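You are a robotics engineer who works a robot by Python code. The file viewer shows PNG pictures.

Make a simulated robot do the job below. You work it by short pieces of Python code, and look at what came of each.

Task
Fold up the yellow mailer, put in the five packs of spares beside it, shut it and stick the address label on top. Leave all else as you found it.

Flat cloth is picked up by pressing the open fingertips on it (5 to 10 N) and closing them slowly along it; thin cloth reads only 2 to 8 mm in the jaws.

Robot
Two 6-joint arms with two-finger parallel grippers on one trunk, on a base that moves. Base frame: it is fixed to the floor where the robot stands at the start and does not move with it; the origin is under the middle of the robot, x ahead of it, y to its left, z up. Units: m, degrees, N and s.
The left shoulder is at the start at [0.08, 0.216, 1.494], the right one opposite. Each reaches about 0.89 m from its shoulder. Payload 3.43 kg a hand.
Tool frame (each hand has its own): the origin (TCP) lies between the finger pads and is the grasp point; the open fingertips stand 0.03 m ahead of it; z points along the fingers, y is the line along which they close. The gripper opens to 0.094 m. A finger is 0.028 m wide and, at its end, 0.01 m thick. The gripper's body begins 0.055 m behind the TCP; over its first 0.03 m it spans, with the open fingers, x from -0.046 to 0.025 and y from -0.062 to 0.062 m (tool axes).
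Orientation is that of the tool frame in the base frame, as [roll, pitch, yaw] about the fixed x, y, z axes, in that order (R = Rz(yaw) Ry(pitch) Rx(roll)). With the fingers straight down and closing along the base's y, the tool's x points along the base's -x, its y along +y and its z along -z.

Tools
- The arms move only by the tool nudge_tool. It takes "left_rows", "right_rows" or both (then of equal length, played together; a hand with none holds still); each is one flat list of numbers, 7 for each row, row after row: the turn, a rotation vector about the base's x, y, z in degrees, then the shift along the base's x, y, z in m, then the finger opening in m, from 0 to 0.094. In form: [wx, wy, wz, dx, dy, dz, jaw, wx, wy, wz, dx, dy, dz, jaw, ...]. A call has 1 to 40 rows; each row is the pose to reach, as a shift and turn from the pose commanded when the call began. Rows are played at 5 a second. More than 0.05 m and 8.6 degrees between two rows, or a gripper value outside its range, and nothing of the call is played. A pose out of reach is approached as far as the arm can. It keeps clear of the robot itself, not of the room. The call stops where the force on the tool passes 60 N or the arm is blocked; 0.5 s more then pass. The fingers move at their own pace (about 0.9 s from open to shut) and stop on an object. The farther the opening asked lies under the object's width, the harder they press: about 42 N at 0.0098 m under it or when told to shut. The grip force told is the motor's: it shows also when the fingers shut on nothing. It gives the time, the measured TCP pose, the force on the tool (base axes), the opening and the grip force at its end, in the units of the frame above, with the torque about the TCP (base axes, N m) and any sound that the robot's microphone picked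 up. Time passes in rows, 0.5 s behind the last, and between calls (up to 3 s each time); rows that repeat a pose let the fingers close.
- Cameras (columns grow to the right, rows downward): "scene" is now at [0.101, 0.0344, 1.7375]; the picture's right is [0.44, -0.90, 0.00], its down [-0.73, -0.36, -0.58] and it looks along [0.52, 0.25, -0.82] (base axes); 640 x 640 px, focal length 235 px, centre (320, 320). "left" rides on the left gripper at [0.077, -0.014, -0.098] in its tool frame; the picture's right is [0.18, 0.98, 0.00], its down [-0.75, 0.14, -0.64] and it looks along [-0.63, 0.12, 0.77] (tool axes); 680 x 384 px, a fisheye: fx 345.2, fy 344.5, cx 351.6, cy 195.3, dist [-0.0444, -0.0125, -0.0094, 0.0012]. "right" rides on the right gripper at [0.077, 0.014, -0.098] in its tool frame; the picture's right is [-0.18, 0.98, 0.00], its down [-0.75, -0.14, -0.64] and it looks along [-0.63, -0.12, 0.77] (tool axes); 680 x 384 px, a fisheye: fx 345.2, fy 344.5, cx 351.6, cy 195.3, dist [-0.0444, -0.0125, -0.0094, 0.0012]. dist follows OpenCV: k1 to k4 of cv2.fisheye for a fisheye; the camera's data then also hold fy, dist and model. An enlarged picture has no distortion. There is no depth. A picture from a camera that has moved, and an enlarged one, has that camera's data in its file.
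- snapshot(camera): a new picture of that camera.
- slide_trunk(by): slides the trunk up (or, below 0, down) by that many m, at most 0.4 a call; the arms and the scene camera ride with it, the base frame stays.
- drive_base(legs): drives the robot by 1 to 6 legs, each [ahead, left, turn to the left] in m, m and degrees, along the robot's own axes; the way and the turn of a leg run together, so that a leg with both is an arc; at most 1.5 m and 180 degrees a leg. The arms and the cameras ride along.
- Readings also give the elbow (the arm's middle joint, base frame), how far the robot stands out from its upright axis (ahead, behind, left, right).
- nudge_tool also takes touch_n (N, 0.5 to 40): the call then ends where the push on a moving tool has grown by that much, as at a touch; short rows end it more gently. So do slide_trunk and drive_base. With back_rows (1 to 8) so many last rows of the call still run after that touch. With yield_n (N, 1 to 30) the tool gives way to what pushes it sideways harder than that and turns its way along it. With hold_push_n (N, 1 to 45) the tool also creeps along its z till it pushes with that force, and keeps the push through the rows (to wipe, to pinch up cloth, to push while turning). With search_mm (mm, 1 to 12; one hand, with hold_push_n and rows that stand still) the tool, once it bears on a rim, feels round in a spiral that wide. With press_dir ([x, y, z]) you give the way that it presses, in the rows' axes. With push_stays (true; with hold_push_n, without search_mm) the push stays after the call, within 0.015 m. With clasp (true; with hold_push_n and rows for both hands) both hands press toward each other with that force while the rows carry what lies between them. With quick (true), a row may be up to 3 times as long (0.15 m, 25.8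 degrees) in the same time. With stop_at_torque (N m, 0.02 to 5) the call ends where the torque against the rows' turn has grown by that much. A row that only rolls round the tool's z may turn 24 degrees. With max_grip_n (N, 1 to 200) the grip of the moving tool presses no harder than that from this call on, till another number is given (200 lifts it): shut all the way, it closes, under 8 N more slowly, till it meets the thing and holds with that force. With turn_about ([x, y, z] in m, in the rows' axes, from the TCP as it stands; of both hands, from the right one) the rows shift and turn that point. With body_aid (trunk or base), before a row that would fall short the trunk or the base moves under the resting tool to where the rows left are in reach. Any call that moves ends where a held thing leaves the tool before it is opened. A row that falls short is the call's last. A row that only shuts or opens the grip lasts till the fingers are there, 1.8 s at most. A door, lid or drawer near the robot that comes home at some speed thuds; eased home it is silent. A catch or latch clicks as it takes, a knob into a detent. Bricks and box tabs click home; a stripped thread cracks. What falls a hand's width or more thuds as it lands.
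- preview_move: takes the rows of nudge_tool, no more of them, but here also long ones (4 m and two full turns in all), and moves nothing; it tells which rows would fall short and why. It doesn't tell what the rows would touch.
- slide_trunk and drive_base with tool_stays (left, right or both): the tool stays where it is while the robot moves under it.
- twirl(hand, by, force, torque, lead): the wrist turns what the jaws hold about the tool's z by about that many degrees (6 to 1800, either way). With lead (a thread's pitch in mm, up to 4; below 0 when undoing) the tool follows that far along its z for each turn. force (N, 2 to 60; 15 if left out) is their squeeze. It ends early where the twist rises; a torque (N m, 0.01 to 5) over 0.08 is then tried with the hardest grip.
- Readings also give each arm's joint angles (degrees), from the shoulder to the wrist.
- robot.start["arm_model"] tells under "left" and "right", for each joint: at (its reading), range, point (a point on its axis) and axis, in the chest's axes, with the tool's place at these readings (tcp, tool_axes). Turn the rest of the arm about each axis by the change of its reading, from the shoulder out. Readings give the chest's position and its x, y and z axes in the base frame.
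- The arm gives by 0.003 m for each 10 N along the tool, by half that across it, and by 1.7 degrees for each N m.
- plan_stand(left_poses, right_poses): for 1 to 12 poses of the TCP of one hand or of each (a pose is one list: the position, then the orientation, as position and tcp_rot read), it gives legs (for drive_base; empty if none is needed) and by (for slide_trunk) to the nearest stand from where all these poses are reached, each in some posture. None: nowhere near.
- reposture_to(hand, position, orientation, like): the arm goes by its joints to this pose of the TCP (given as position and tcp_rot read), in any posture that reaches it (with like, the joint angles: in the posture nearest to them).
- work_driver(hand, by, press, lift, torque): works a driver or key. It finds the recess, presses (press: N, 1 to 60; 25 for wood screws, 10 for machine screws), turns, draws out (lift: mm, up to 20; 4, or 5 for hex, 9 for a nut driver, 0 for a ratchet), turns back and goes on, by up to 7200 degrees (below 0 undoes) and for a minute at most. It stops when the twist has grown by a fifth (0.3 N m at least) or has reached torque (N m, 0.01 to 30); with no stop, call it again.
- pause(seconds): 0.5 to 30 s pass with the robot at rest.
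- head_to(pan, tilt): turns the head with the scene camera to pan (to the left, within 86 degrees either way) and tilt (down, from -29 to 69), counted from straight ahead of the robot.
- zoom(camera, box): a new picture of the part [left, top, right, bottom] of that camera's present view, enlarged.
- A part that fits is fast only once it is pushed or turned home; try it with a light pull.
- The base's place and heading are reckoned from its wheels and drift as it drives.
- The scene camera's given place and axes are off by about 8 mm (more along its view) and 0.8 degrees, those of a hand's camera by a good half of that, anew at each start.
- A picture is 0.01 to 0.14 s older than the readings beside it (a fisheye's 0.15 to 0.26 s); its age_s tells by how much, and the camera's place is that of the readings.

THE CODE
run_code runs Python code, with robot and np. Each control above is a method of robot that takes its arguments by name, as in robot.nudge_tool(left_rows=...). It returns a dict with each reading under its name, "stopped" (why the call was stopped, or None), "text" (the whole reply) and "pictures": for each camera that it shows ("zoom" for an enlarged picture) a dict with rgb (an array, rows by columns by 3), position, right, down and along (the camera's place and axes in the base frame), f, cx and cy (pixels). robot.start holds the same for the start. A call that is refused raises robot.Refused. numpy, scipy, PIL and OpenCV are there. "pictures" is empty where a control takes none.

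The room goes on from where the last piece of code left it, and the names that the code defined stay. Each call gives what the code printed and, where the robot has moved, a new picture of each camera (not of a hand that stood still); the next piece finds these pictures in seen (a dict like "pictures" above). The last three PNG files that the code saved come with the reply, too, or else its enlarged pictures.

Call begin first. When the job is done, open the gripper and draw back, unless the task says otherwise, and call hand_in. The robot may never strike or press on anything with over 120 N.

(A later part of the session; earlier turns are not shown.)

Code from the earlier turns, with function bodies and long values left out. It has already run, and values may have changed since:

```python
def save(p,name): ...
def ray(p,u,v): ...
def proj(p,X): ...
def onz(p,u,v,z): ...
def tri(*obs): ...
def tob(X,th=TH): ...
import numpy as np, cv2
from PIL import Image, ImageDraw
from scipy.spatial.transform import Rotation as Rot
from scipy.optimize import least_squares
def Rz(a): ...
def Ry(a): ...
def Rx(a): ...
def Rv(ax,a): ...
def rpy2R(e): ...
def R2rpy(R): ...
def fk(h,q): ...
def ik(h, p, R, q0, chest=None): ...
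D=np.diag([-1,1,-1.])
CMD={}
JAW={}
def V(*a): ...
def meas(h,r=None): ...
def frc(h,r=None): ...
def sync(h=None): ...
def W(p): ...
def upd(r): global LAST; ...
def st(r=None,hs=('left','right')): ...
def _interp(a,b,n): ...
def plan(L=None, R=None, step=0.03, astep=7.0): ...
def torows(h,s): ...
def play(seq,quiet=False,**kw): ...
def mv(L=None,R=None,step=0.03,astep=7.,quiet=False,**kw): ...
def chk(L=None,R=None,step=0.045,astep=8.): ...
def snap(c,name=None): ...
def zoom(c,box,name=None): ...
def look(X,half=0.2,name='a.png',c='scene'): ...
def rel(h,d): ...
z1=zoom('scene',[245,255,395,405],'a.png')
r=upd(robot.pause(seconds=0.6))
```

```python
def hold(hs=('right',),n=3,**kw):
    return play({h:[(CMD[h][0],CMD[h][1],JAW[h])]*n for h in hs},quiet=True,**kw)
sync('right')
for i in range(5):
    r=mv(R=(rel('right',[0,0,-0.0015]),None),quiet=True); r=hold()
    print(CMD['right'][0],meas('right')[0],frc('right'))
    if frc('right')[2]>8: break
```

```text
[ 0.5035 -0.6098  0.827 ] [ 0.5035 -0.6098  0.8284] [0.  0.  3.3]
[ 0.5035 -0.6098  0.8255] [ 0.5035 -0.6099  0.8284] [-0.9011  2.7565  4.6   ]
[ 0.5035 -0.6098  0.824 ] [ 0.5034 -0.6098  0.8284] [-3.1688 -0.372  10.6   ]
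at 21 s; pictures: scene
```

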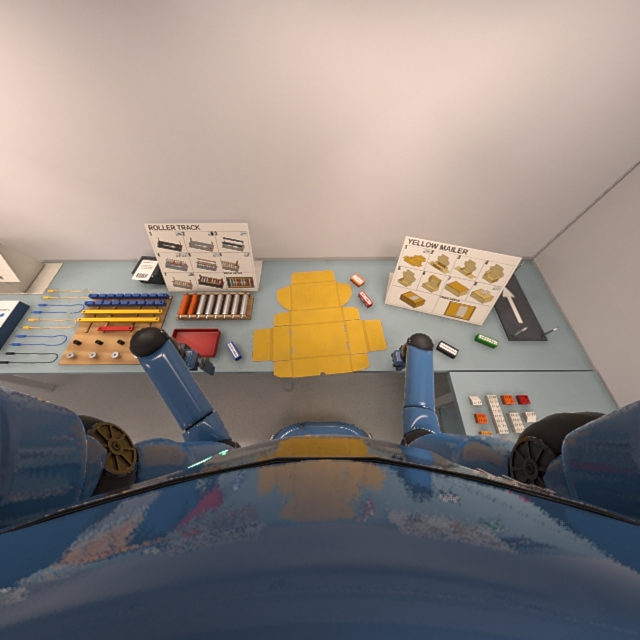

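```python
ZT=0.7985
def cap(c):
    p=snap(c); 
    if c!='scene': p['tcp']=meas(c)
    p['cam']=c; return p
def still(h):
    hold((h,),2)
CAL=[]
z1['cam']='scene'; CAL.append(z1)
mv(R=(V(0.50,-0.60,0.93),None,0.094),quiet=True)
for p,a in [((0.50,-0.45,0.95),0),((0.66,-0.33,0.96),0),((0.58,-0.30,0.93),90),((0.55,-0.40,0.95),-80)]:
    chk(R=(V(*p),Rz(a)@D))
    mv(R=(V(*p),Rz(a)@D),step=0.045,astep=8.4); still('right'); CAL.append(cap('right'))
im=np.vstack([np.hstack([CAL[1]['rgb'],CAL[2]['rgb']]),np.hstack([CAL[3]['rgb'],CAL[4]['rgb']])]);Image.fromarray(im).save('a.png')
mv(R=(V(0.45,-0.62,0.97),D),step=0.045,astep=8.4)
```

```text
right 4 bad [] qend [ -13.   -7.  108.   -0. -101.   12.] min [ -13.   -8.  106.   -0. -101.   -9.] max [  8.  -7. 108.   0. -99.  12.] maxstep 7.0
R p [ 0.5008 -0.4478  0.9521] z [ 0.01 -0.01 -1.  ] y [ 0.    1.   -0.01] F [-0.7 -0.5  0.4] gap 0.0939 g 0.1 q [ -13   -7  109    0 -101   13]
  > right joints allow a turn about the tool's z of: [160.0, -180.0]
right 5 bad [] qend [-22.  24.  70.   0. -94.  22.] min [ -22.   -1.   70.    0. -101.   15.] max [-15.  24. 103.   0. -94.  22.] maxstep 10.0
R p [ 0.6614 -0.3272  0.9615] z [ 0.01 -0.   -1.  ] y [ 0.  1. -0.] F [ 0.5 -0.2  0.2] gap 0.0939 g 0.0 q [-23  24  71   0 -94  22]
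  > right joints allow a turn about the tool's z of: [150.0, -190.0]
right 12 bad [] qend [-30.  14.  80.   0. -94. -61.] min [-30.  14.  72.   0. -95. -61.] max [-23.  23.  80.   0. -94.  15.] maxstep 7.0
R p [ 0.5801 -0.2987  0.9327] z [ 0.01  0.01 -1.  ] y [-1.   -0.01 -0.01] F [ 0.7 -0.2  0.7] gap 0.0939 g 0.1 q [-30  14  81   0 -94 -61]
  > right joints allow a turn about the tool's z of: [230.0, -110.0]
right 22 bad [] qend [ -19.    3.   98.    0. -100.   98.] min [ -29.    3.   81.    0. -100.  -53.] max [-19.  13.  98.   0. -94.  98.] maxstep 7.0
R p [ 0.5503 -0.4004  0.9516] z [-0. -0. -1.] y [ 0.98  0.18 -0.  ] F [ 0.6 -0.7  0.8] gap 0.0939 g 0.1 q [ -18    3   98    0 -101   98]
  > right joints allow a turn about the tool's z of: [70.0, -270.0]
R p [ 0.4517 -0.6198  0.9729] z [ 0.01  0.   -1.  ] y [-0.  1.  0.] F [-0.4 -0.4 -0.2] gap 0.0939 g 0.0 q [  22  -12  117    0 -105  -22]
  > right joints allow a turn about the tool's z of: [190.0, -150.0]
at 37 s; pictures: scene, right, a.png
```

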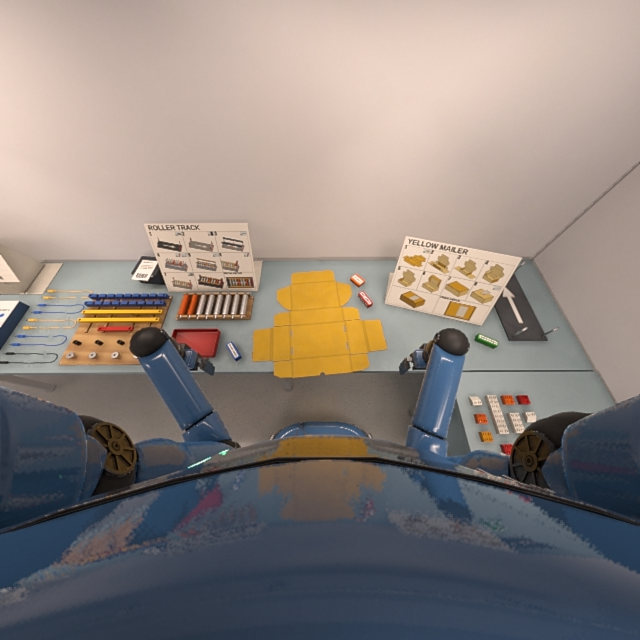

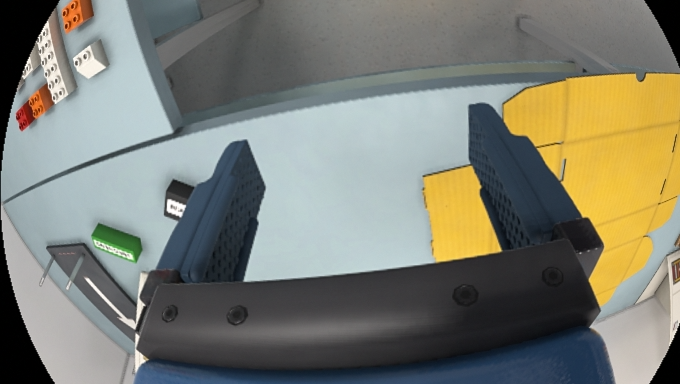

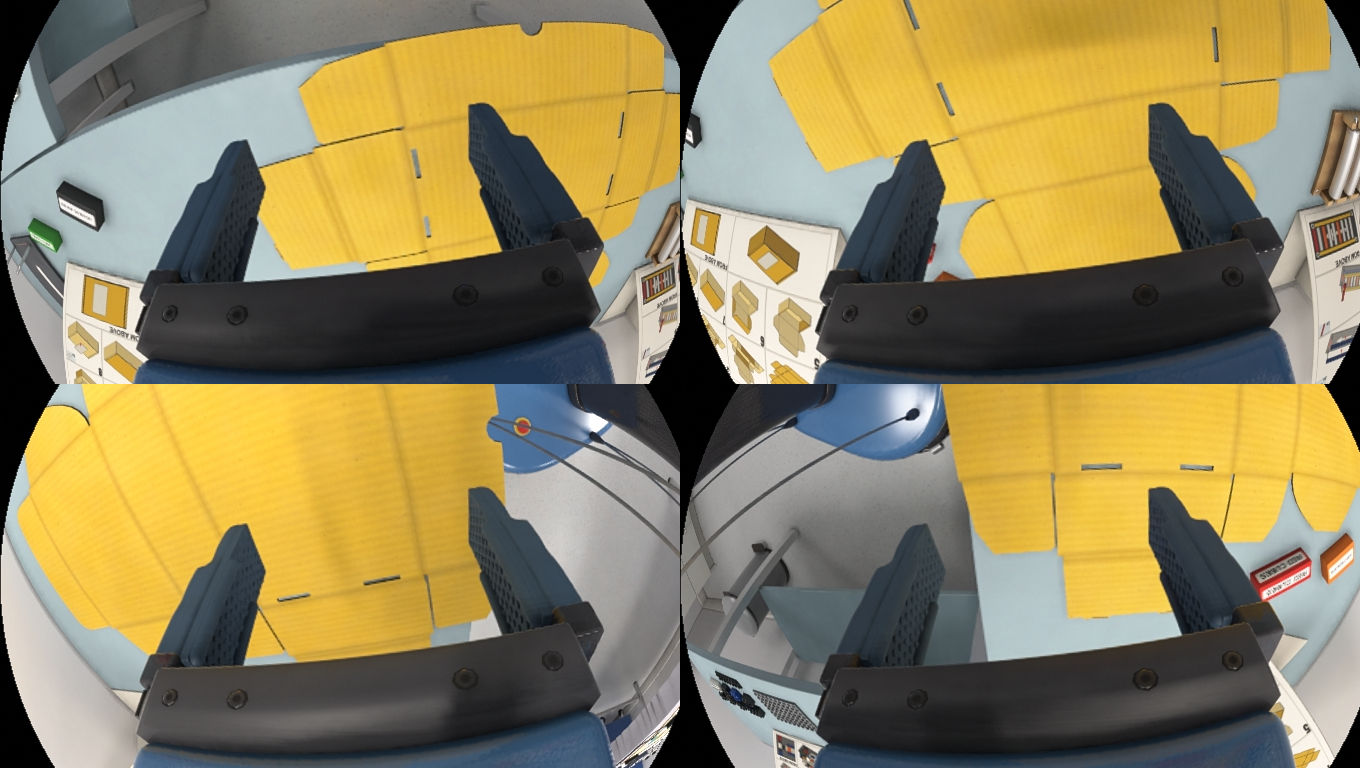

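```python
for p,a in [((0.49,-0.12,0.95),0),((0.66,-0.22,0.96),0),((0.58,-0.27,0.94),-90),((0.55,-0.18,0.95),70)]:
    mv(L=(V(*p),Rz(a)@D),step=0.045,astep=8.4,quiet=True); still('left'); CAL.append(cap('left'))
im=np.vstack([np.hstack([CAL[5]['rgb'],CAL[6]['rgb']]),np.hstack([CAL[7]['rgb'],CAL[8]['rgb']])]);Image.fromarray(im).save('a.png')
mv(L=(V(0.45,0.03,0.97),D),step=0.045,astep=8.4)
def rays(p,uv):
    uv=np.atleast_2d(uv).astype(float)
    if p.get('dist') is not None:
        xd=(uv[:,0]-p['cx'])/p['f']; yd=(uv[:,1]-p['cy'])/p['fy']; rd=np.hypot(xd,yd);k=p['dist'];th=rd.copy()
        for i in range(8):
            th-=(th*(1+k[0]*th**2+k[1]*th**4+k[2]*th**6+k[3]*th**8)-rd)/(1+3*k[0]*th**2+5*k[1]*th**4+7*k[2]*th**6+9*k[3]*th**8)
        s=np.sin(th)/np.maximum(rd,1e-9);c=np.stack([xd*s,yd*s,np.cos(th)],1)
    else:
        c=np.stack([(uv[:,0]-p['cx'])/p['f'],(uv[:,1]-p['cy'])/p['f'],np.ones(len(uv))],1)
    return c/np.linalg.norm(c,axis=1)[:,None]
def camR(p): return np.stack([p['right'],p['down'],p['along']],1)
def ortho(p,z,u0=0.38,u1=1.02,v0=0.02,v1=-0.62,res=0.001):
    us=np.arange(u1,u0,-res);vs=np.arange(v0,v1,-res)
    U,Vv=np.meshgrid(us,vs,indexing='ij');X=np.stack([U.ravel(),Vv.ravel(),np.full(U.size,z)],1)
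    uv=proj(p,X).astype(np.float32)
    return cv2.remap(p['rgb'],uv[:,0].reshape(U.shape),uv[:,1].reshape(U.shape),cv2.INTER_LINEAR)
o=[cv2.resize(ortho(p,ZT+0.002),(426,426),interpolation=cv2.INTER_AREA) for p in CAL]
Image.fromarray(np.vstack([np.hstack(o[i:i+3]) for i in (0,3,6)])).save('b.png')
```

```text
L p [0.451  0.0336 0.9708] z [ 0. -0. -1.] y [ 0.  1. -0.] F [ 0.1 -0.   0.8] gap 0.0941 g 0.0 q [  26  -12  116    0 -104  -25]
  > left joints allow a turn about the tool's z of: [140.0, -190.0]
at 52 s; pictures: scene, left, a.png, b.png
```

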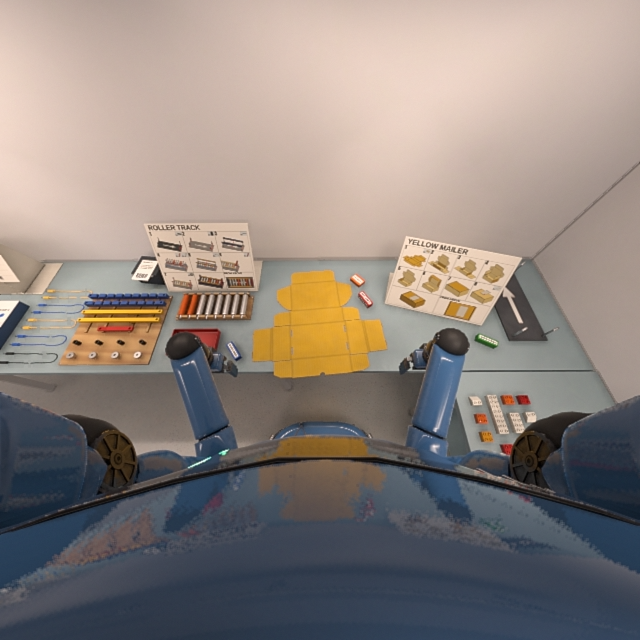

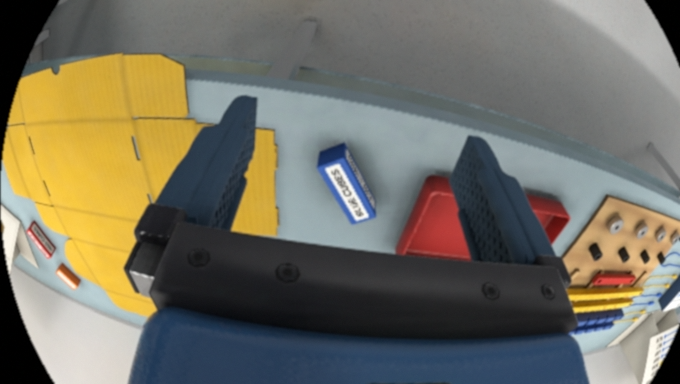

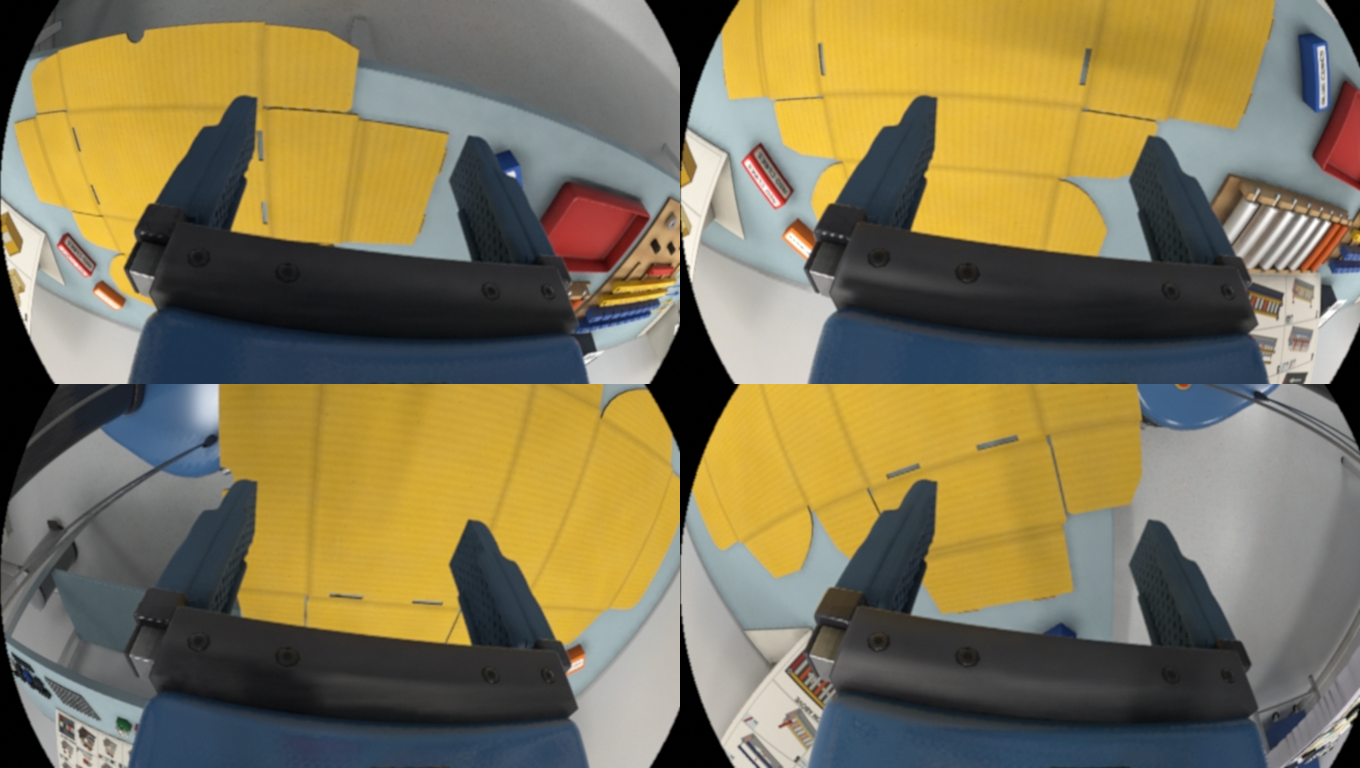

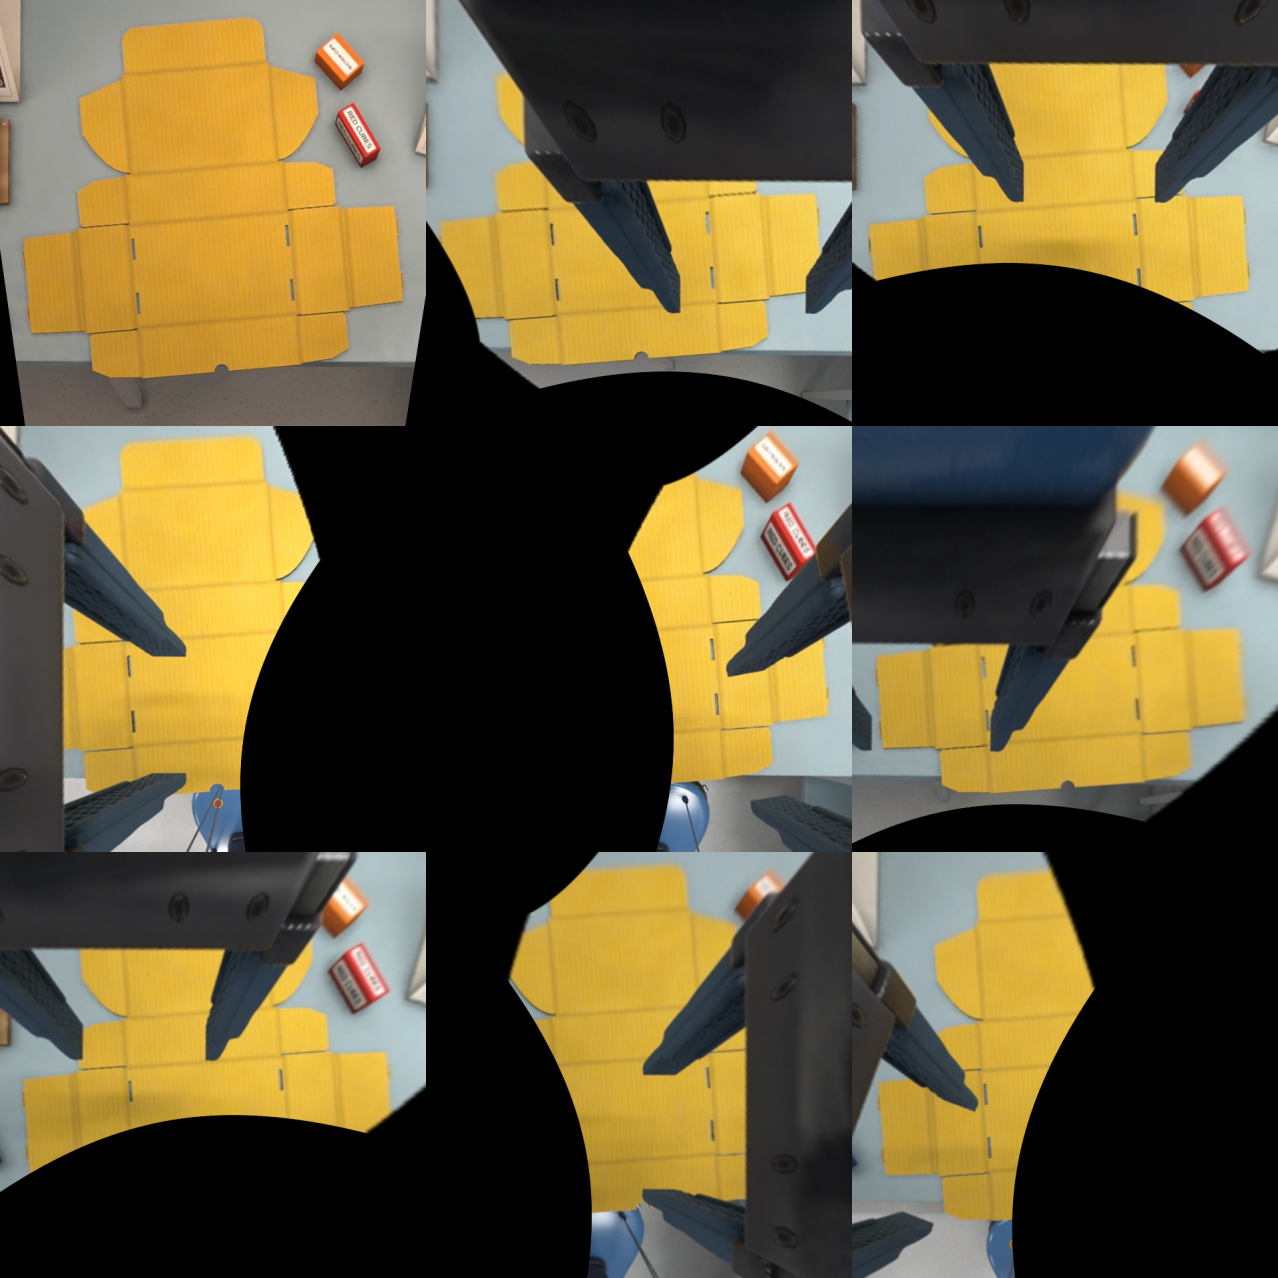

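```python
OBS={0:dict(sBL=(197,334),sFL=(200,410),sBR=(423,314),sFR=(435,388),cLB=(37,321),cLF=(30,455),cRB=(574,275),cRF=(605,403),notch=(330,501),wL1=(135,151),wR1=(448,126),eFL1=(122,513),eFR1=(530,475)),
1:dict(sFR=(416,164),sBR=(427,226),sFL=(622,125),sBL=(610,184),notch=(531,35),eFR1=(299,88),cRB=(293,269)),
2:dict(sBR=(266,99),sBL=(535,44),cRF=(90,62),cRB=(147,172),cLB=(650,69)),
3:dict(sFL=(382,196),sBL=(293,213),notch=(487,44)),
4:dict(sFR=(422,83),sBR=(517,83),cRF=(388,234),wR1=(661,148)),
5:dict(sFL=(261,146),sBL=(264,213),sFR=(76,139),sBR=(96,195),notch=(135,43),cLF=(447,131),cLB=(414,245),eFL1=(359,49)),
6:dict(sBL=(406,66),sBR=(141,59),cLB=(556,128),cRB=(49,99)),
7:dict(sFR=(346,212),sBR=(427,219)),
8:dict(sFL=(317,58),sBL=(223,87),cLF=(393,207),cLB=(265,230),wL1=(96,194),eFL1=(452,121))}
names=list(OBS[0]);cams=['scene','right','left']
def corr(p,c):
    q=dict(p);R=camR(p);R2=R@Rot.from_rotvec(c[3:]).as_matrix()
    q['position']=p['position']+R@c[:3];q['right'],q['down'],q['along']=R2.T
    return q
def res(x,detail=False):
    C={c:x[6*i:6*i+6] for i,c in enumerate(cams)};zz=x[18];X=x[19:].reshape(-1,2);out=[]
    for i,o in OBS.items():
        q=corr(CAL[i],C[CAL[i]['cam']])
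        e=proj(q,np.array([[*X[names.index(n)],zz] for n in o]))-np.array(list(o.values()))
        if detail: print(i,e.round(1).tolist())
        out+=list(e.ravel()/1.2)
    for i,c in enumerate(cams):
        s=1 if c=='scene' else .6
        out+=list(C[c][:3]/(0.006*s))+list(C[c][3:]/np.radians(0.6*s))
    out.append((zz-0.8005)/0.003)
    return np.array(out)
x0=np.r_[np.zeros(18),0.8005,np.array([onz(z1,*OBS[0][n],0.8)[:2] for n in names]).ravel()]
s=least_squares(res,x0,x_scale=0.01,loss='soft_l1');res(s.x,True)
CC={c:s.x[6*i:6*i+6] for i,c in enumerate(cams)}
for c in cams: print(c,CC[c][:3]*1000,np.degrees(CC[c][3:]))
print(s.x[18]);print(dict(zip(names,s.x[19:].reshape(-1,2))))
```

```text
0 [[0.1, -0.2], [0.2, -0.2], [-0.1, 0.4], [0.1, 0.6], [-0.4, 0.0], [1.7, -0.1], [-0.1, -0.2], [0.0, 0.0], [-0.0, 0.2], [0.4, -0.0], [-0.3, -0.5], [-0.6, -0.1], [-0.6, -0.1]]
1 [[0.4, 0.1], [1.0, 1.0], [-0.2, -0.0], [0.0, 0.8], [0.1, -0.2], [-0.5, -0.0], [-0.6, -0.0]]
2 [[-0.1, -0.1], [-0.2, -0.2], [-1.5, -0.2], [0.4, -0.3], [-0.7, -0.7]]
3 [[-0.4, -0.3], [0.8, -0.0], [-1.5, 0.4]]
4 [[0.6, -0.0], [1.0, 0.6], [0.5, -0.7], [-1.7, 0.1]]
5 [[-0.2, -0.4], [1.5, 0.2], [0.8, 0.5], [0.1, -0.3], [-0.7, -0.8], [1.6, 2.2], [0.3, -0.6], [0.3, -0.6]]
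6 [[-1.5, -0.4], [0.1, -0.6], [-0.1, -0.0], [0.2, -0.0]]
7 [[-1.1, 1.2], [-0.3, 0.4]]
8 [[0.3, 0.7], [-0.2, 0.5], [1.1, -0.4], [-2.1, 0.2], [0.2, 0.5], [-0.9, -1.1]]
scene [-1.7275 -0.1045 19.2745] [ 0.701  -0.0329  0.3875]
right [-1.1781 -2.6575  1.0331] [ 0.0699 -0.5974 -0.186 ]
left [-3.5875  1.2934 -3.1937] [-0.1405  0.0226 -0.162 ]
0.8014879338665055
{'sBL': array([ 0.6611, -0.1795]), 'sFL': array([ 0.58  , -0.1861]), 'sBR': array([ 0.6792, -0.407 ]), 'sFR': array([ 0.5984, -0.4138]), 'cLB': array([ 0.6779, -0.0166]), 'cLF': array([ 0.5372, -0.0291]), 'cRB': array([ 0.7224, -0.5657]), 'cRF': array([ 0.5809, -0.5767]), 'notch': array([ 0.4886, -0.3095]), 'wL1': array([ 0.8867, -0.1007]), 'wR1': array([ 0.9158, -0.4497]), 'eFL1': array([ 0.4806, -0.1183]), 'eFR1': array([ 0.5108, -0.4957])}
at 52 s; pictures: none, as the robot has not moved
```

```python
def snap(c,name=None):
    p=corr(W(robot.snapshot(camera=c)['pictures'][c]),CC[c])
    if name: save(p,name)
    return p
def zoom(c,box,name=None):
    p=corr(W(robot.zoom(camera=c,box=[int(b) for b in box])['pictures']['zoom']),CC[c])
    if name: save(p,name)
    return p
def got(c): return corr(W(seen[c]),CC[c])
Xs=dict(zip(names,s.x[19:].reshape(-1,2)))
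c0=np.mean([Xs[k] for k in ('sBL','sFL','sBR','sFR')],0)
d=(Xs['sBL']+Xs['sFL']-Xs['sBR']-Xs['sFR']);ang=np.degrees(np.arctan2(d[1],d[0]))-90
BOX=[c0[0],c0[1],ang];print(BOX)
def B(x,y,z=0.): return V(BOX[0],BOX[1],ZT)+Rz(BOX[2])@V(x,y,z)
def iB(X): return Rz(BOX[2]).T@(np.array(X)-V(BOX[0],BOX[1],ZT))
def orthoB(p,z,x0=-0.17,x1=0.38,y0=0.30,y1=-0.30,res=0.0005,grid=0.02,name=None):
    us=np.arange(x1,x0,-res);vs=np.arange(y0,y1,-res)
    U,Vv=np.meshgrid(us,vs,indexing='ij');X=np.stack([U.ravel(),Vv.ravel(),np.full(U.size,z)],1)@Rz(BOX[2]).T+V(BOX[0],BOX[1],ZT)
    uv=proj(p,X).astype(np.float32)
    im=cv2.remap(p['rgb'],uv[:,0].reshape(U.shape),uv[:,1].reshape(U.shape),cv2.INTER_CUBIC)
    if grid:
        ov=im.copy()
        for g in np.arange(np.ceil(x0/grid),np.floor(x1/grid)+1)*grid:
            r_=int(round((x1-g)/res));cv2.line(ov,(0,r_),(im.shape[1],r_),(0,0,255),1);cv2.putText(im,'%d'%round(g*1000),(0,r_-2),0,0.4,(0,0,0),1)
        for g in np.arange(np.ceil(y1/grid),np.floor(y0/grid)+1)*grid:
            c_=int(round((y0-g)/res));cv2.line(ov,(c_,0),(c_,im.shape[0]),(0,0,255),1);cv2.putText(im,'%d'%round(g*1000),(c_+1,12),0,0.35,(0,0,0),1)
        im=cv2.addWeighted(im,0.8,ov,0.2,0)
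    if name: Image.fromarray(im).save(name)
    return im
z1=zoom('scene',[245,255,395,405])
orthoB(z1,0.003,name='a.png');
```

```text
[np.float64(0.6296442188444329), np.float64(-0.2965986237207493), np.float64(4.583058586652996)]
at 52 s; pictures: a.png
```

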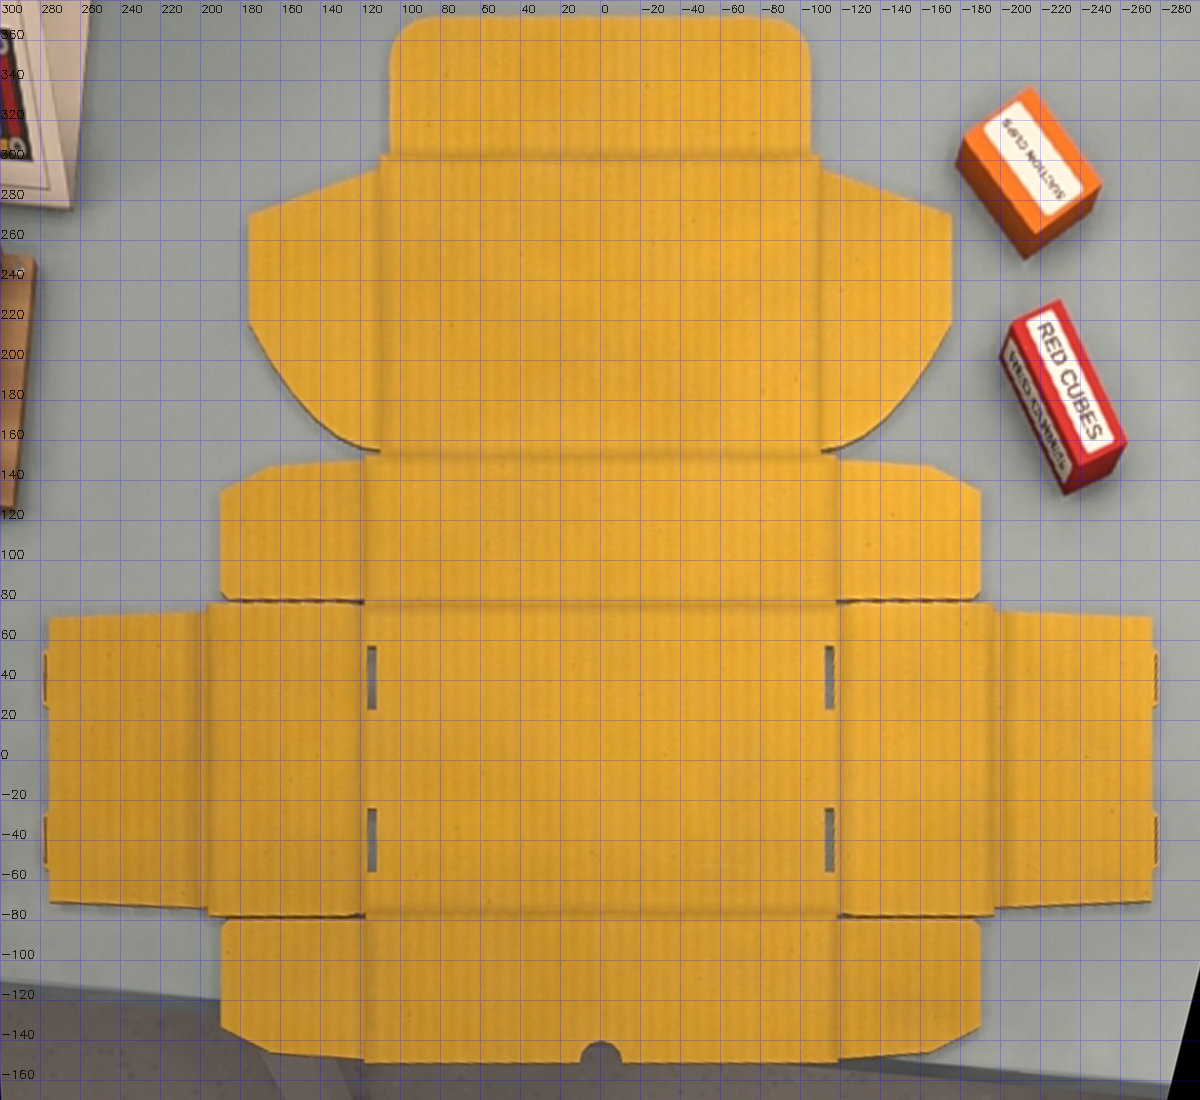

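```python
lib3=r'''
def mir(o): return [(x,-y) for x,y in o]
eF=[(-80,118),(-80,186),(-84,190),(-133,190),(-146,165),(-149,118)]
eB=[(80,118),(80,186),(84,190),(134,190),(147,165),(150,118)]
sd=[(-78,121),(-78,196.5),(78,196.5),(78,121)];sp=[(-74,196.5),(-74,203),(74,203),(74,196.5)];inn=[(-74,203),(-71,276),(71,276),(74,203)]
wg=[(154,110),(160,131),(181,154),(218,176),(272,176),(295,110)]
# name:(parent, hinge point, axis (positive folds up), outline)
PAN={'floor':(None,None,None,[(-77,-121),(-77,121),(77,121),(77,-121)]),
'F':('floor',(-77,0),(0,1,0),[(-77,-118),(-152,-118),(-152,118),(-77,118)]),
'Bk':('floor',(77,0),(0,-1,0),[(77,-118),(152,-118),(152,118),(77,118)]),
'eFL':('F',(0,118),(1,0,0),eF),'eFR':('F',(0,-118),(-1,0,0),mir(eF)),
'eBL':('Bk',(0,118),(1,0,0),eB),'eBR':('Bk',(0,-118),(-1,0,0),mir(eB)),
'sL':('floor',(0,121),(1,0,0),sd),'sR':('floor',(0,-121),(-1,0,0),mir(sd)),
'tL':('sL',(0,196.5),(1,0,0),sp),'tR':('sR',(0,-196.5),(-1,0,0),mir(sp)),
'iL':('tL',(0,203),(1,0,0),inn),'iR':('tR',(0,-203),(-1,0,0),mir(inn)),
'lid':('Bk',(152,0),(0,-1,0),[(152,-110),(302,-110),(302,110),(152,110)]),
'wL':('lid',(0,110),(1,0,0),wg),'wR':('lid',(0,-110),(-1,0,0),mir(wg)),
'tuck':('lid',(302,0),(0,-1,0),[(302,-105),(352,-105),(366,-99),(372,-85),(372,85),(366,99),(352,105),(302,105)])}
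ANG={k:0. for k in PAN}
def pT(n,A):
    par,hp,ax,o=PAN[n]
    if par is None: return Rz(BOX[2]),V(BOX[0],BOX[1],ZT+0.002)
    R,t=pT(par,A);h=V(hp[0],hp[1],0)/1000;Ri=Rv(ax,A[n])
    return R@Ri,t+R@(h-Ri@h)
def pP(n,x,y,z=0,A=None,**kw):
    A=dict(A or ANG,**kw);R,t=pT(n,A);return t+R@V(x,y,z)/1000
def outline(n,A):
    R,t=pT(n,A);o=np.array([(x,y,0) for x,y in PAN[n][3]])/1000
    return o@R.T+t
def over(p,name=None,scale=1,pts=None,**kw):
    A=dict(ANG,**kw);im=cv2.resize(p['rgb'],None,fx=scale,fy=scale,interpolation=cv2.INTER_CUBIC)
    for n in PAN:
        o=outline(n,A);o=np.vstack([np.linspace(o[i],o[(i+1)%len(o)],8) for i in range(len(o))])
        if ((o-p['position'])@p['along']).min()<0.01: continue
        uv=(proj(p,o)+0.5)*scale-0.5
        cv2.polylines(im,[np.round(uv*8).astype(np.int32)],True,(255,0,255),1,cv2.LINE_AA,3)
    for X in (pts or []):
        uv=proj(p,X)[0]*scale;cv2.circle(im,tuple(int(a) for a in uv),3,(0,255,0),-1)
    if name: Image.fromarray(im).save(name)
    return im
def fitang(p,n,xy,uv,key=None,rng=(-40,200)):
    key=key or n;best=[]
    for a in np.arange(rng[0],rng[1],0.5):
        best.append((np.linalg.norm(proj(p,pP(n,*xy,**{key:a}))[0]-uv),a))
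    e,a=min(best);return a,round(e,1)
def OR(z,y):
    z=np.array(z,float);z/=np.linalg.norm(z);y=np.array(y,float);y-=z*(y@z);y/=np.linalg.norm(y)
    return np.stack([np.cross(y,z),y,z],1)
def TIP(P,R,jaw=None,off=(0,0,0.03)): return (np.array(P)-R@np.array(off),R,jaw)
def tip(h): p,R=meas(h); return p+0.03*R[:,2]
def BR(R): return Rz(BOX[2])@R
def pv(L=None,R=None):
    seq=plan(L,R,0.3,40);r=robot.preview_move(**{h+'_rows':torows(h,s[:40]) for h,s in seq.items()});print(r['text'])
def hold(hs=('right',),n=3,**kw):
    return play({h:[(CMD[h][0],CMD[h][1],JAW[h])]*n for h in hs},quiet=True,**kw)
'''
open('lib3.py','w').write(lib3); exec(lib3)
over(z1,'a.png')
RL=BR(Rx(-20)@D)
print(RL[:,2])
Lw=[TIP(B(0.045,0.06,0.06),RL,0.0)]
chk(L=Lw); pv(L=Lw)
for yaw in (0,25,45):
  for roll in (0,90):
    Rp=BR(Rz(yaw)@Ry(-65)@D@Rz(roll))
    Rw=[TIP(B(-0.19,0.0,0.10),Rp,0.0),TIP(B(-0.17,0.0,-0.02),Rp,0.0)]
    print(yaw,roll,Rp[:,0]);chk(R=Rw); pv(R=Rw)
```

```text
[ 0.0273 -0.3409 -0.9397]
left 8 bad [] qend [ -8.  21.  59.  20. -76.   9.] min [  -8.  -10.   59.    2. -103.  -17.] max [ 19.  21. 112.  20. -76.   9.] maxstep 12.0
every row is in reach
0 0 [-0.4213 -0.0338 -0.9063]
right 12 bad [] qend [-75.  -6.  50. -85. -59. 130.] min [-81. -36.  50. -85. -95. -18.] max [ 17.  -6. 123.   3. -50. 130.] maxstep 27.0
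right hand would fall short: row 2, 3 (row 2: the arm would meet the robot's body; short by 0.07 m and 14.0 degrees; no clear posture reaches the last pose from here; it does with the base 0.0 m ahead and 0.1 to the left; it does with the tool turned by [-15.0, 26.0, 0.0] degrees about the base axes; with body_aid the robot looks for a place from which the rows are in reach)
0 90 [-0.0799  0.9968 -0.    ]
right 16 bad [(11, 0.018), (12, 0.043), (13, 0.053), (14, 0.063), (15, 0.074)] qend [-59. -15.  77. -57. -42. 172.] min [ -72.  -38.   77.  -61. -100.  -15.] max [ 21. -15. 121.  21. -30. 172.] maxstep 42.0
right hand would fall short: row 3, 4 (row 3: the arm would meet the robot's body; short by 0.054 m and 18.0 degrees; no clear posture reaches the last pose from here; it does with the base 0.0 m ahead and 0.1 to the left; it does with the tool turned by [-15.0, 26.0, 0.0] degrees about the base axes; with body_aid the robot looks for a place from which the rows are in reach)
25 0 [-0.3675 -0.2086 -0.9063]
right 12 bad [] qend [ -52.  -15.   58. -134.  -28.  147.] min [ -60.  -38.   58. -134.  -95.  -21.] max [ 19. -15. 122.  13. -21. 147.] maxstep 43.0
every row is in reach
25 90 [-0.4937  0.8696 -0.    ]
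right 14 bad [(10, 0.012), (11, 0.022), (12, 0.033), (13, 0.046)] qend [-43. -20.  75. -76.  -8. 172.] min [ -56.  -37.   75.  -76. -101.  -16.] max [ 21. -15. 119.  39.  -8. 172.] maxstep 90.0
right hand would fall short: row 3, 4 (row 3: joint 6 at its end (1 is at the shoulder); short by 0.009 m and 3.0 degrees; another posture of the arm reaches the last pose; with body_aid the robot looks for a place from which the rows are in reach)
45 0 [-0.274  -0.3218 -0.9063]
right 14 bad [] qend [ -20.  -15.   58.  122.  -33. -140.] min [ -22.  -35.   58.    5.  -98. -140.] max [ 20. -15. 121. 122. -25. -24.] maxstep 19.0
every row is in reach
45 90 [-0.7613  0.6483 -0.    ]
right 13 bad [] qend [-20. -15.  58. 122. -33. -50.] min [ -22.  -32.   58.    7. -102.  -50.] max [ 21. -15. 117. 122. -25.   3.] maxstep 19.0
every row is in reach
at 52 s; pictures: scene, a.png
```

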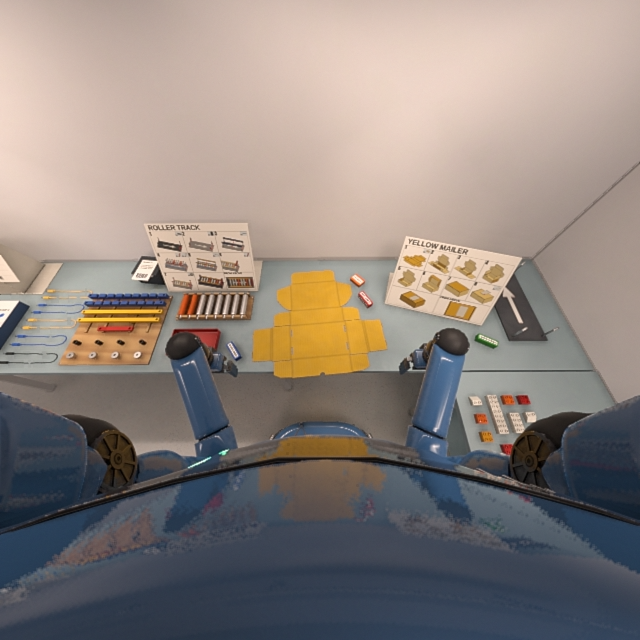

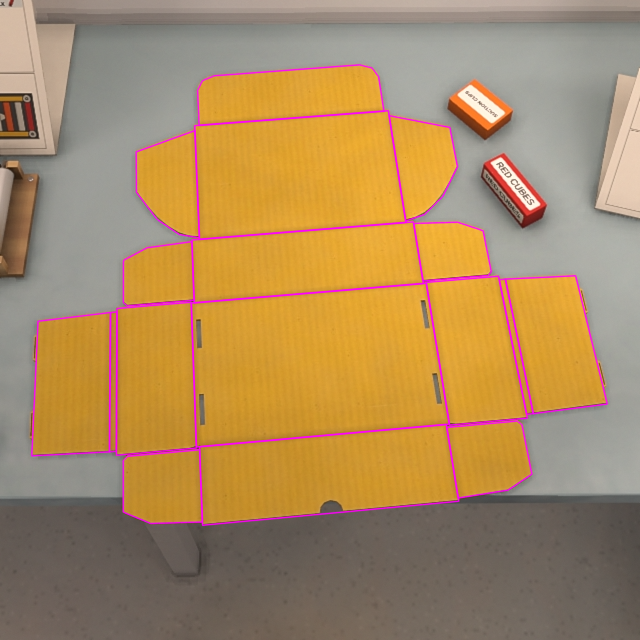

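```python
RH=BR(Rx(20)@D)
mv(R=TIP(B(0.045,-0.07,0.08),RH,0.0),step=0.045)
mv(R=TIP(B(0.045,-0.07,0.02),RH,0.0),quiet=True)
mv(R=TIP(B(0.045,-0.07,-0.005),RH,0.0),step=0.002,touch_n=7)
print(iB(tip('right')))
Rp=BR(Rz(-22)@Ry(-52)@D)
Lw=[TIP(B(-0.18,0.07,0.08),Rp,0.0),TIP(B(-0.175,0.07,-0.028),Rp,0.0)]
chk(L=Lw);pv(L=Lw)
```

```text
R p [ 0.6837 -0.3743  0.9078] z [-0.02  0.34 -0.94] y [-0.07  0.94  0.34] F [0.5 0.2 0.9] gap 0.0001 g 29.9 q [ -9  25  57  20 -81   1]
  > right joints allow a turn about the tool's z of: [170.0, -170.0]
R p [ 0.6825 -0.3706  0.8345] z [-0.02  0.34 -0.94] y [-0.07  0.94  0.34] F [-0.1 -0.9  2.8] gap 0.0001 g 30.0 q [ -9  37  22  23 -59  -8]
STOPPED stopped in row 11 (right hand): the force on the tool changed by as much as was asked; the commanded pose now lies on the row's line, as far along as the tool got
  > right joints allow a turn about the tool's z of: [180.0, -160.0]
  > stopped in row 11 (right hand): the force on the tool changed by as much as was asked; the commanded pose now lies on the row's line, as far along as the tool got
[ 0.0469 -0.0679  0.0078]
left 10 bad [] qend [-53. -22.  73. -80. -28. 103.] min [-55. -36.  73. -80. -94. -22.] max [ 21. -19. 121.   7. -28. 103.] maxstep 31.0
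every row is in reach
at 58 s; pictures: scene, right
```

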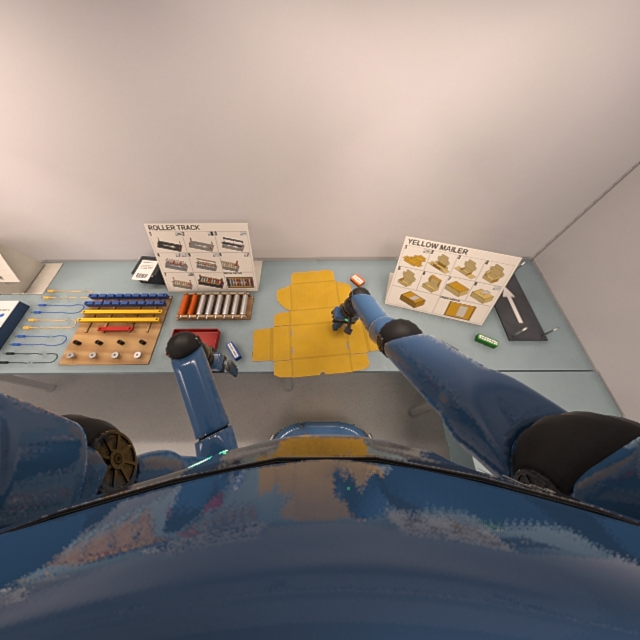

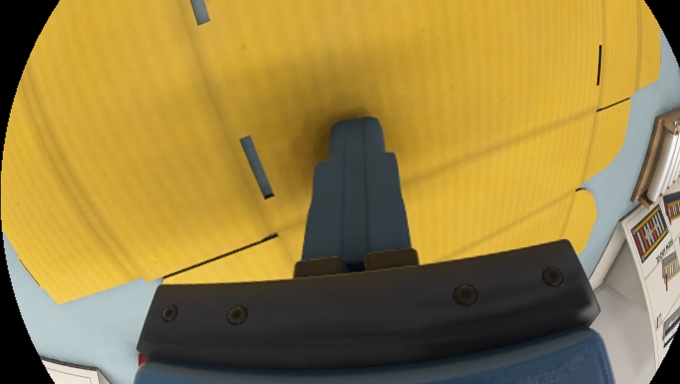

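```python
def press(h,F=10,maxd=0.012):
    tot=0
    for i in range(6):
        hold((h,),3); f=frc(h)[2]
        if abs(f-F)<2.5: break
        d=float(np.clip((F-f)*0.0003,-0.004,0.004)); tot+=d
        if tot>maxd: print('press: too deep');break
        mv(**{h[0].upper():(rel(h,[0,0,-d]),None)},quiet=True)
    print(h,'press',frc(h).round(1),'tip',iB(tip(h)))
press('right',10)
mv(L=Lw,step=0.035,astep=5)
print(iB(tip('left')))
look(B(0,0,0),0.25,'a.png');
```

```text
right press [-1.7 -0.1  8.9] tip [ 0.0474 -0.0696  0.0064]
L p [ 0.4289 -0.2322  0.7906] z [ 0.75 -0.24 -0.61] y [ 0.3   0.95 -0.  ] F [ 0.3 -0.   0.7] gap 0.0002 g 29.4 q [-52 -22  73 -81 -27 103]
  > left joints allow a turn about the tool's z of: [270.0, -70.0]
[-0.173   0.0714 -0.0263]
at 65 s; pictures: scene, left, a.png
```

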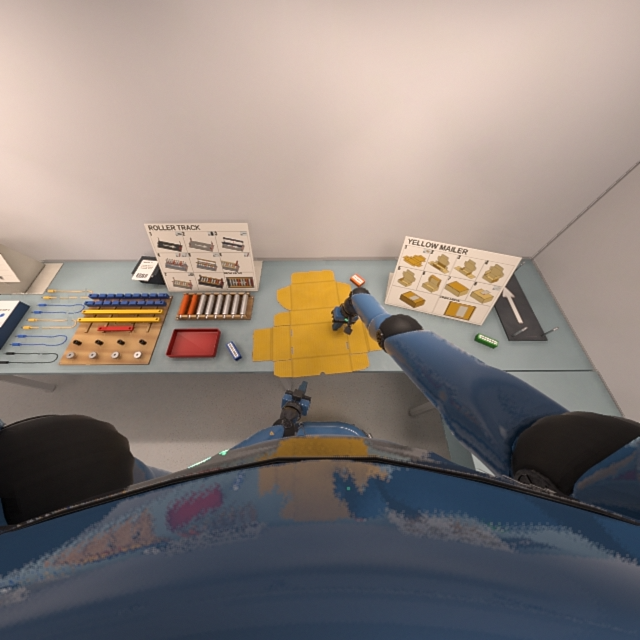

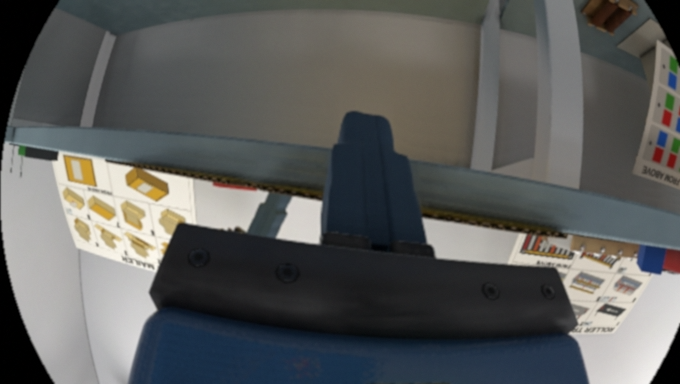

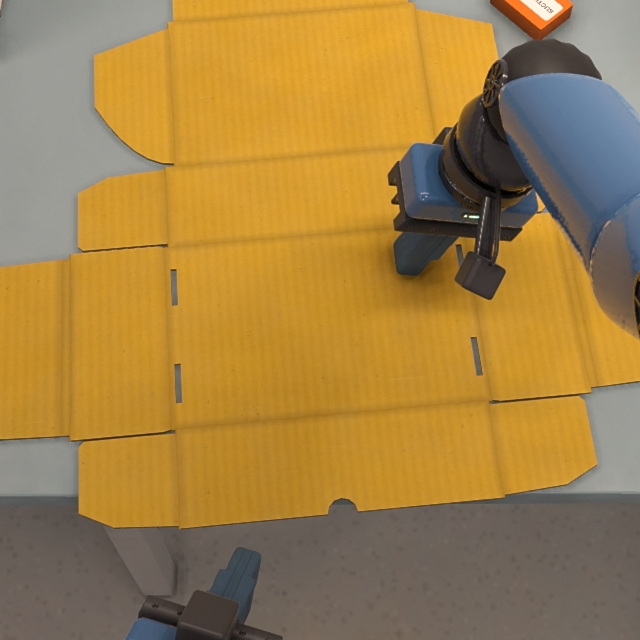

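```python
Lw=[TIP(B(x,0.07,z),Rp) for x,z in [(-0.146,-0.026),(-0.145,0.012),(-0.130,0.022),(-0.118,0.036)]]
mv(L=Lw,step=0.004,touch_n=8)
print(iB(tip('left')));st(hs=['right'])
p=look(B(0,0,0),0.25,'a.png');
```

```text
!! off by left [-0.0007  0.0065 -0.0011]
L p [ 0.4832 -0.2227  0.8519] z [ 0.75 -0.23 -0.62] y [0.3  0.96 0.  ] F [-4.7  2.3 -2. ] gap 0.0002 g 29.0 q [-34 -24  89 -45 -20  54]
  > left joints allow a turn about the tool's z of: [220.0, -120.0]
[-0.1182  0.0766  0.0349]
R p [ 0.686  -0.3706  0.8362] z [-0.02  0.34 -0.94] y [-0.07  0.94  0.34] F [ 1.9  1.7 13.3] gap 0.0001 g 29.8 q [ -9  40  15  24 -56 -10]
  > left joints allow a turn about the tool's z of: [220.0, -120.0]
at 71 s; pictures: scene, right, left, a.png
```

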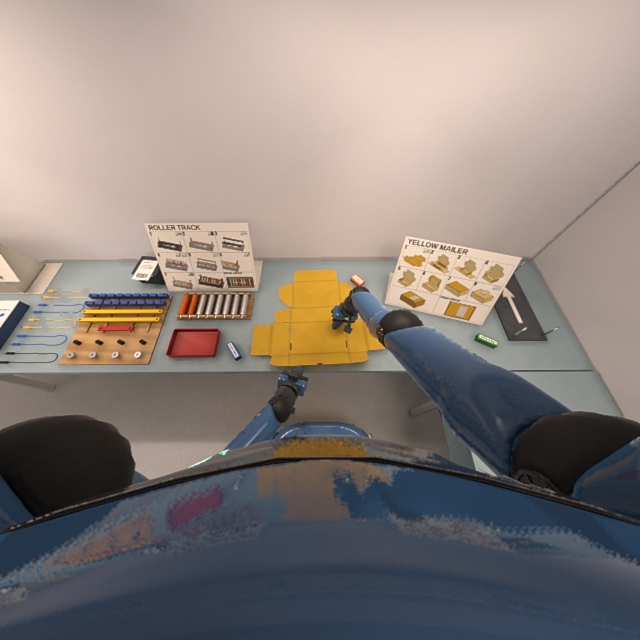

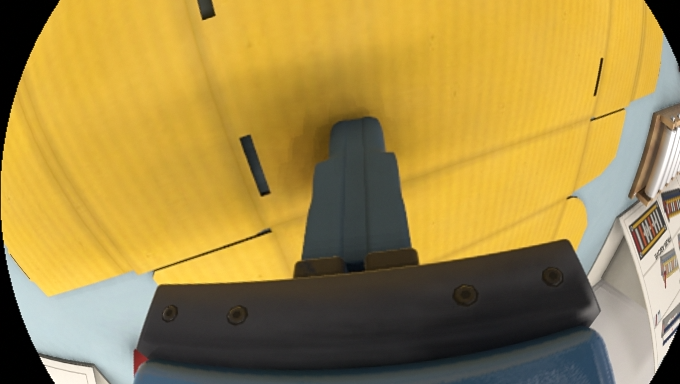

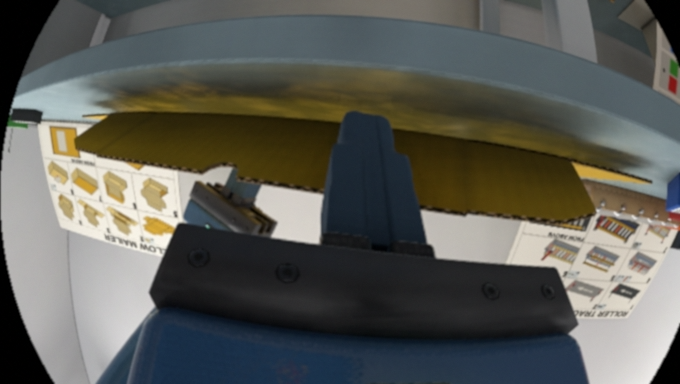

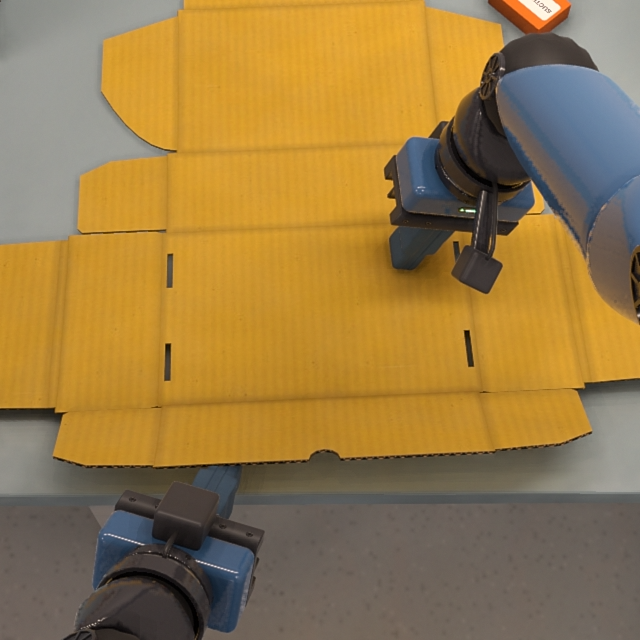

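```python
pL=cap('left')
mv(L=[TIP(B(-0.150,0.075,0.020),Rp),TIP(B(-0.19,0.075,0.0),Rp)],step=0.006)
mv(R=(rel('right',[0,0,0.05]),None))
r=upd(robot.slide_trunk(by=-0.07,tool_stays='both')); st(); print(r['chest position']); sync()
p=look(B(0,0,0),0.3,'a.png');orthoB(p,0.003,x1=0.2,name='b.png');
```

```text
!! off by left [ 0.0026 -0.0046  0.0011]
L p [ 0.4143 -0.2345  0.8181] z [ 0.75 -0.24 -0.61] y [ 0.3   0.95 -0.  ] F [ 0.1 -0.8  0. ] gap 0.0002 g 29.2 q [-58 -26  82 -71 -33  96]
  > left joints allow a turn about the tool's z of: [270.0, -70.0]
R p [ 0.6806 -0.3722  0.8793] z [-0.03  0.33 -0.94] y [-0.08  0.94  0.34] F [-0.5 -0.3 -0.2] gap 0.0001 g 29.7 q [ -9  27  49  20 -75  -1]
  > right joints allow a turn about the tool's z of: [170.0, -170.0]
L p [ 0.4148 -0.2342  0.8181] z [ 0.75 -0.23 -0.62] y [ 0.3   0.95 -0.  ] F [-0.2 -0.  -0.3] gap 0.0002 g 29.3 q [-58 -32 100 -56 -38  78]
R p [ 0.6813 -0.3727  0.8793] z [-0.03  0.34 -0.94] y [-0.08  0.94  0.34] F [ 0.4  0.  -0.1] gap 0.0001 g 29.8 q [ -9  23  67  20 -89   4]
[0.2357, -0.2214, 1.4261]
at 77 s; pictures: scene, right, left, a.png, b.png
```

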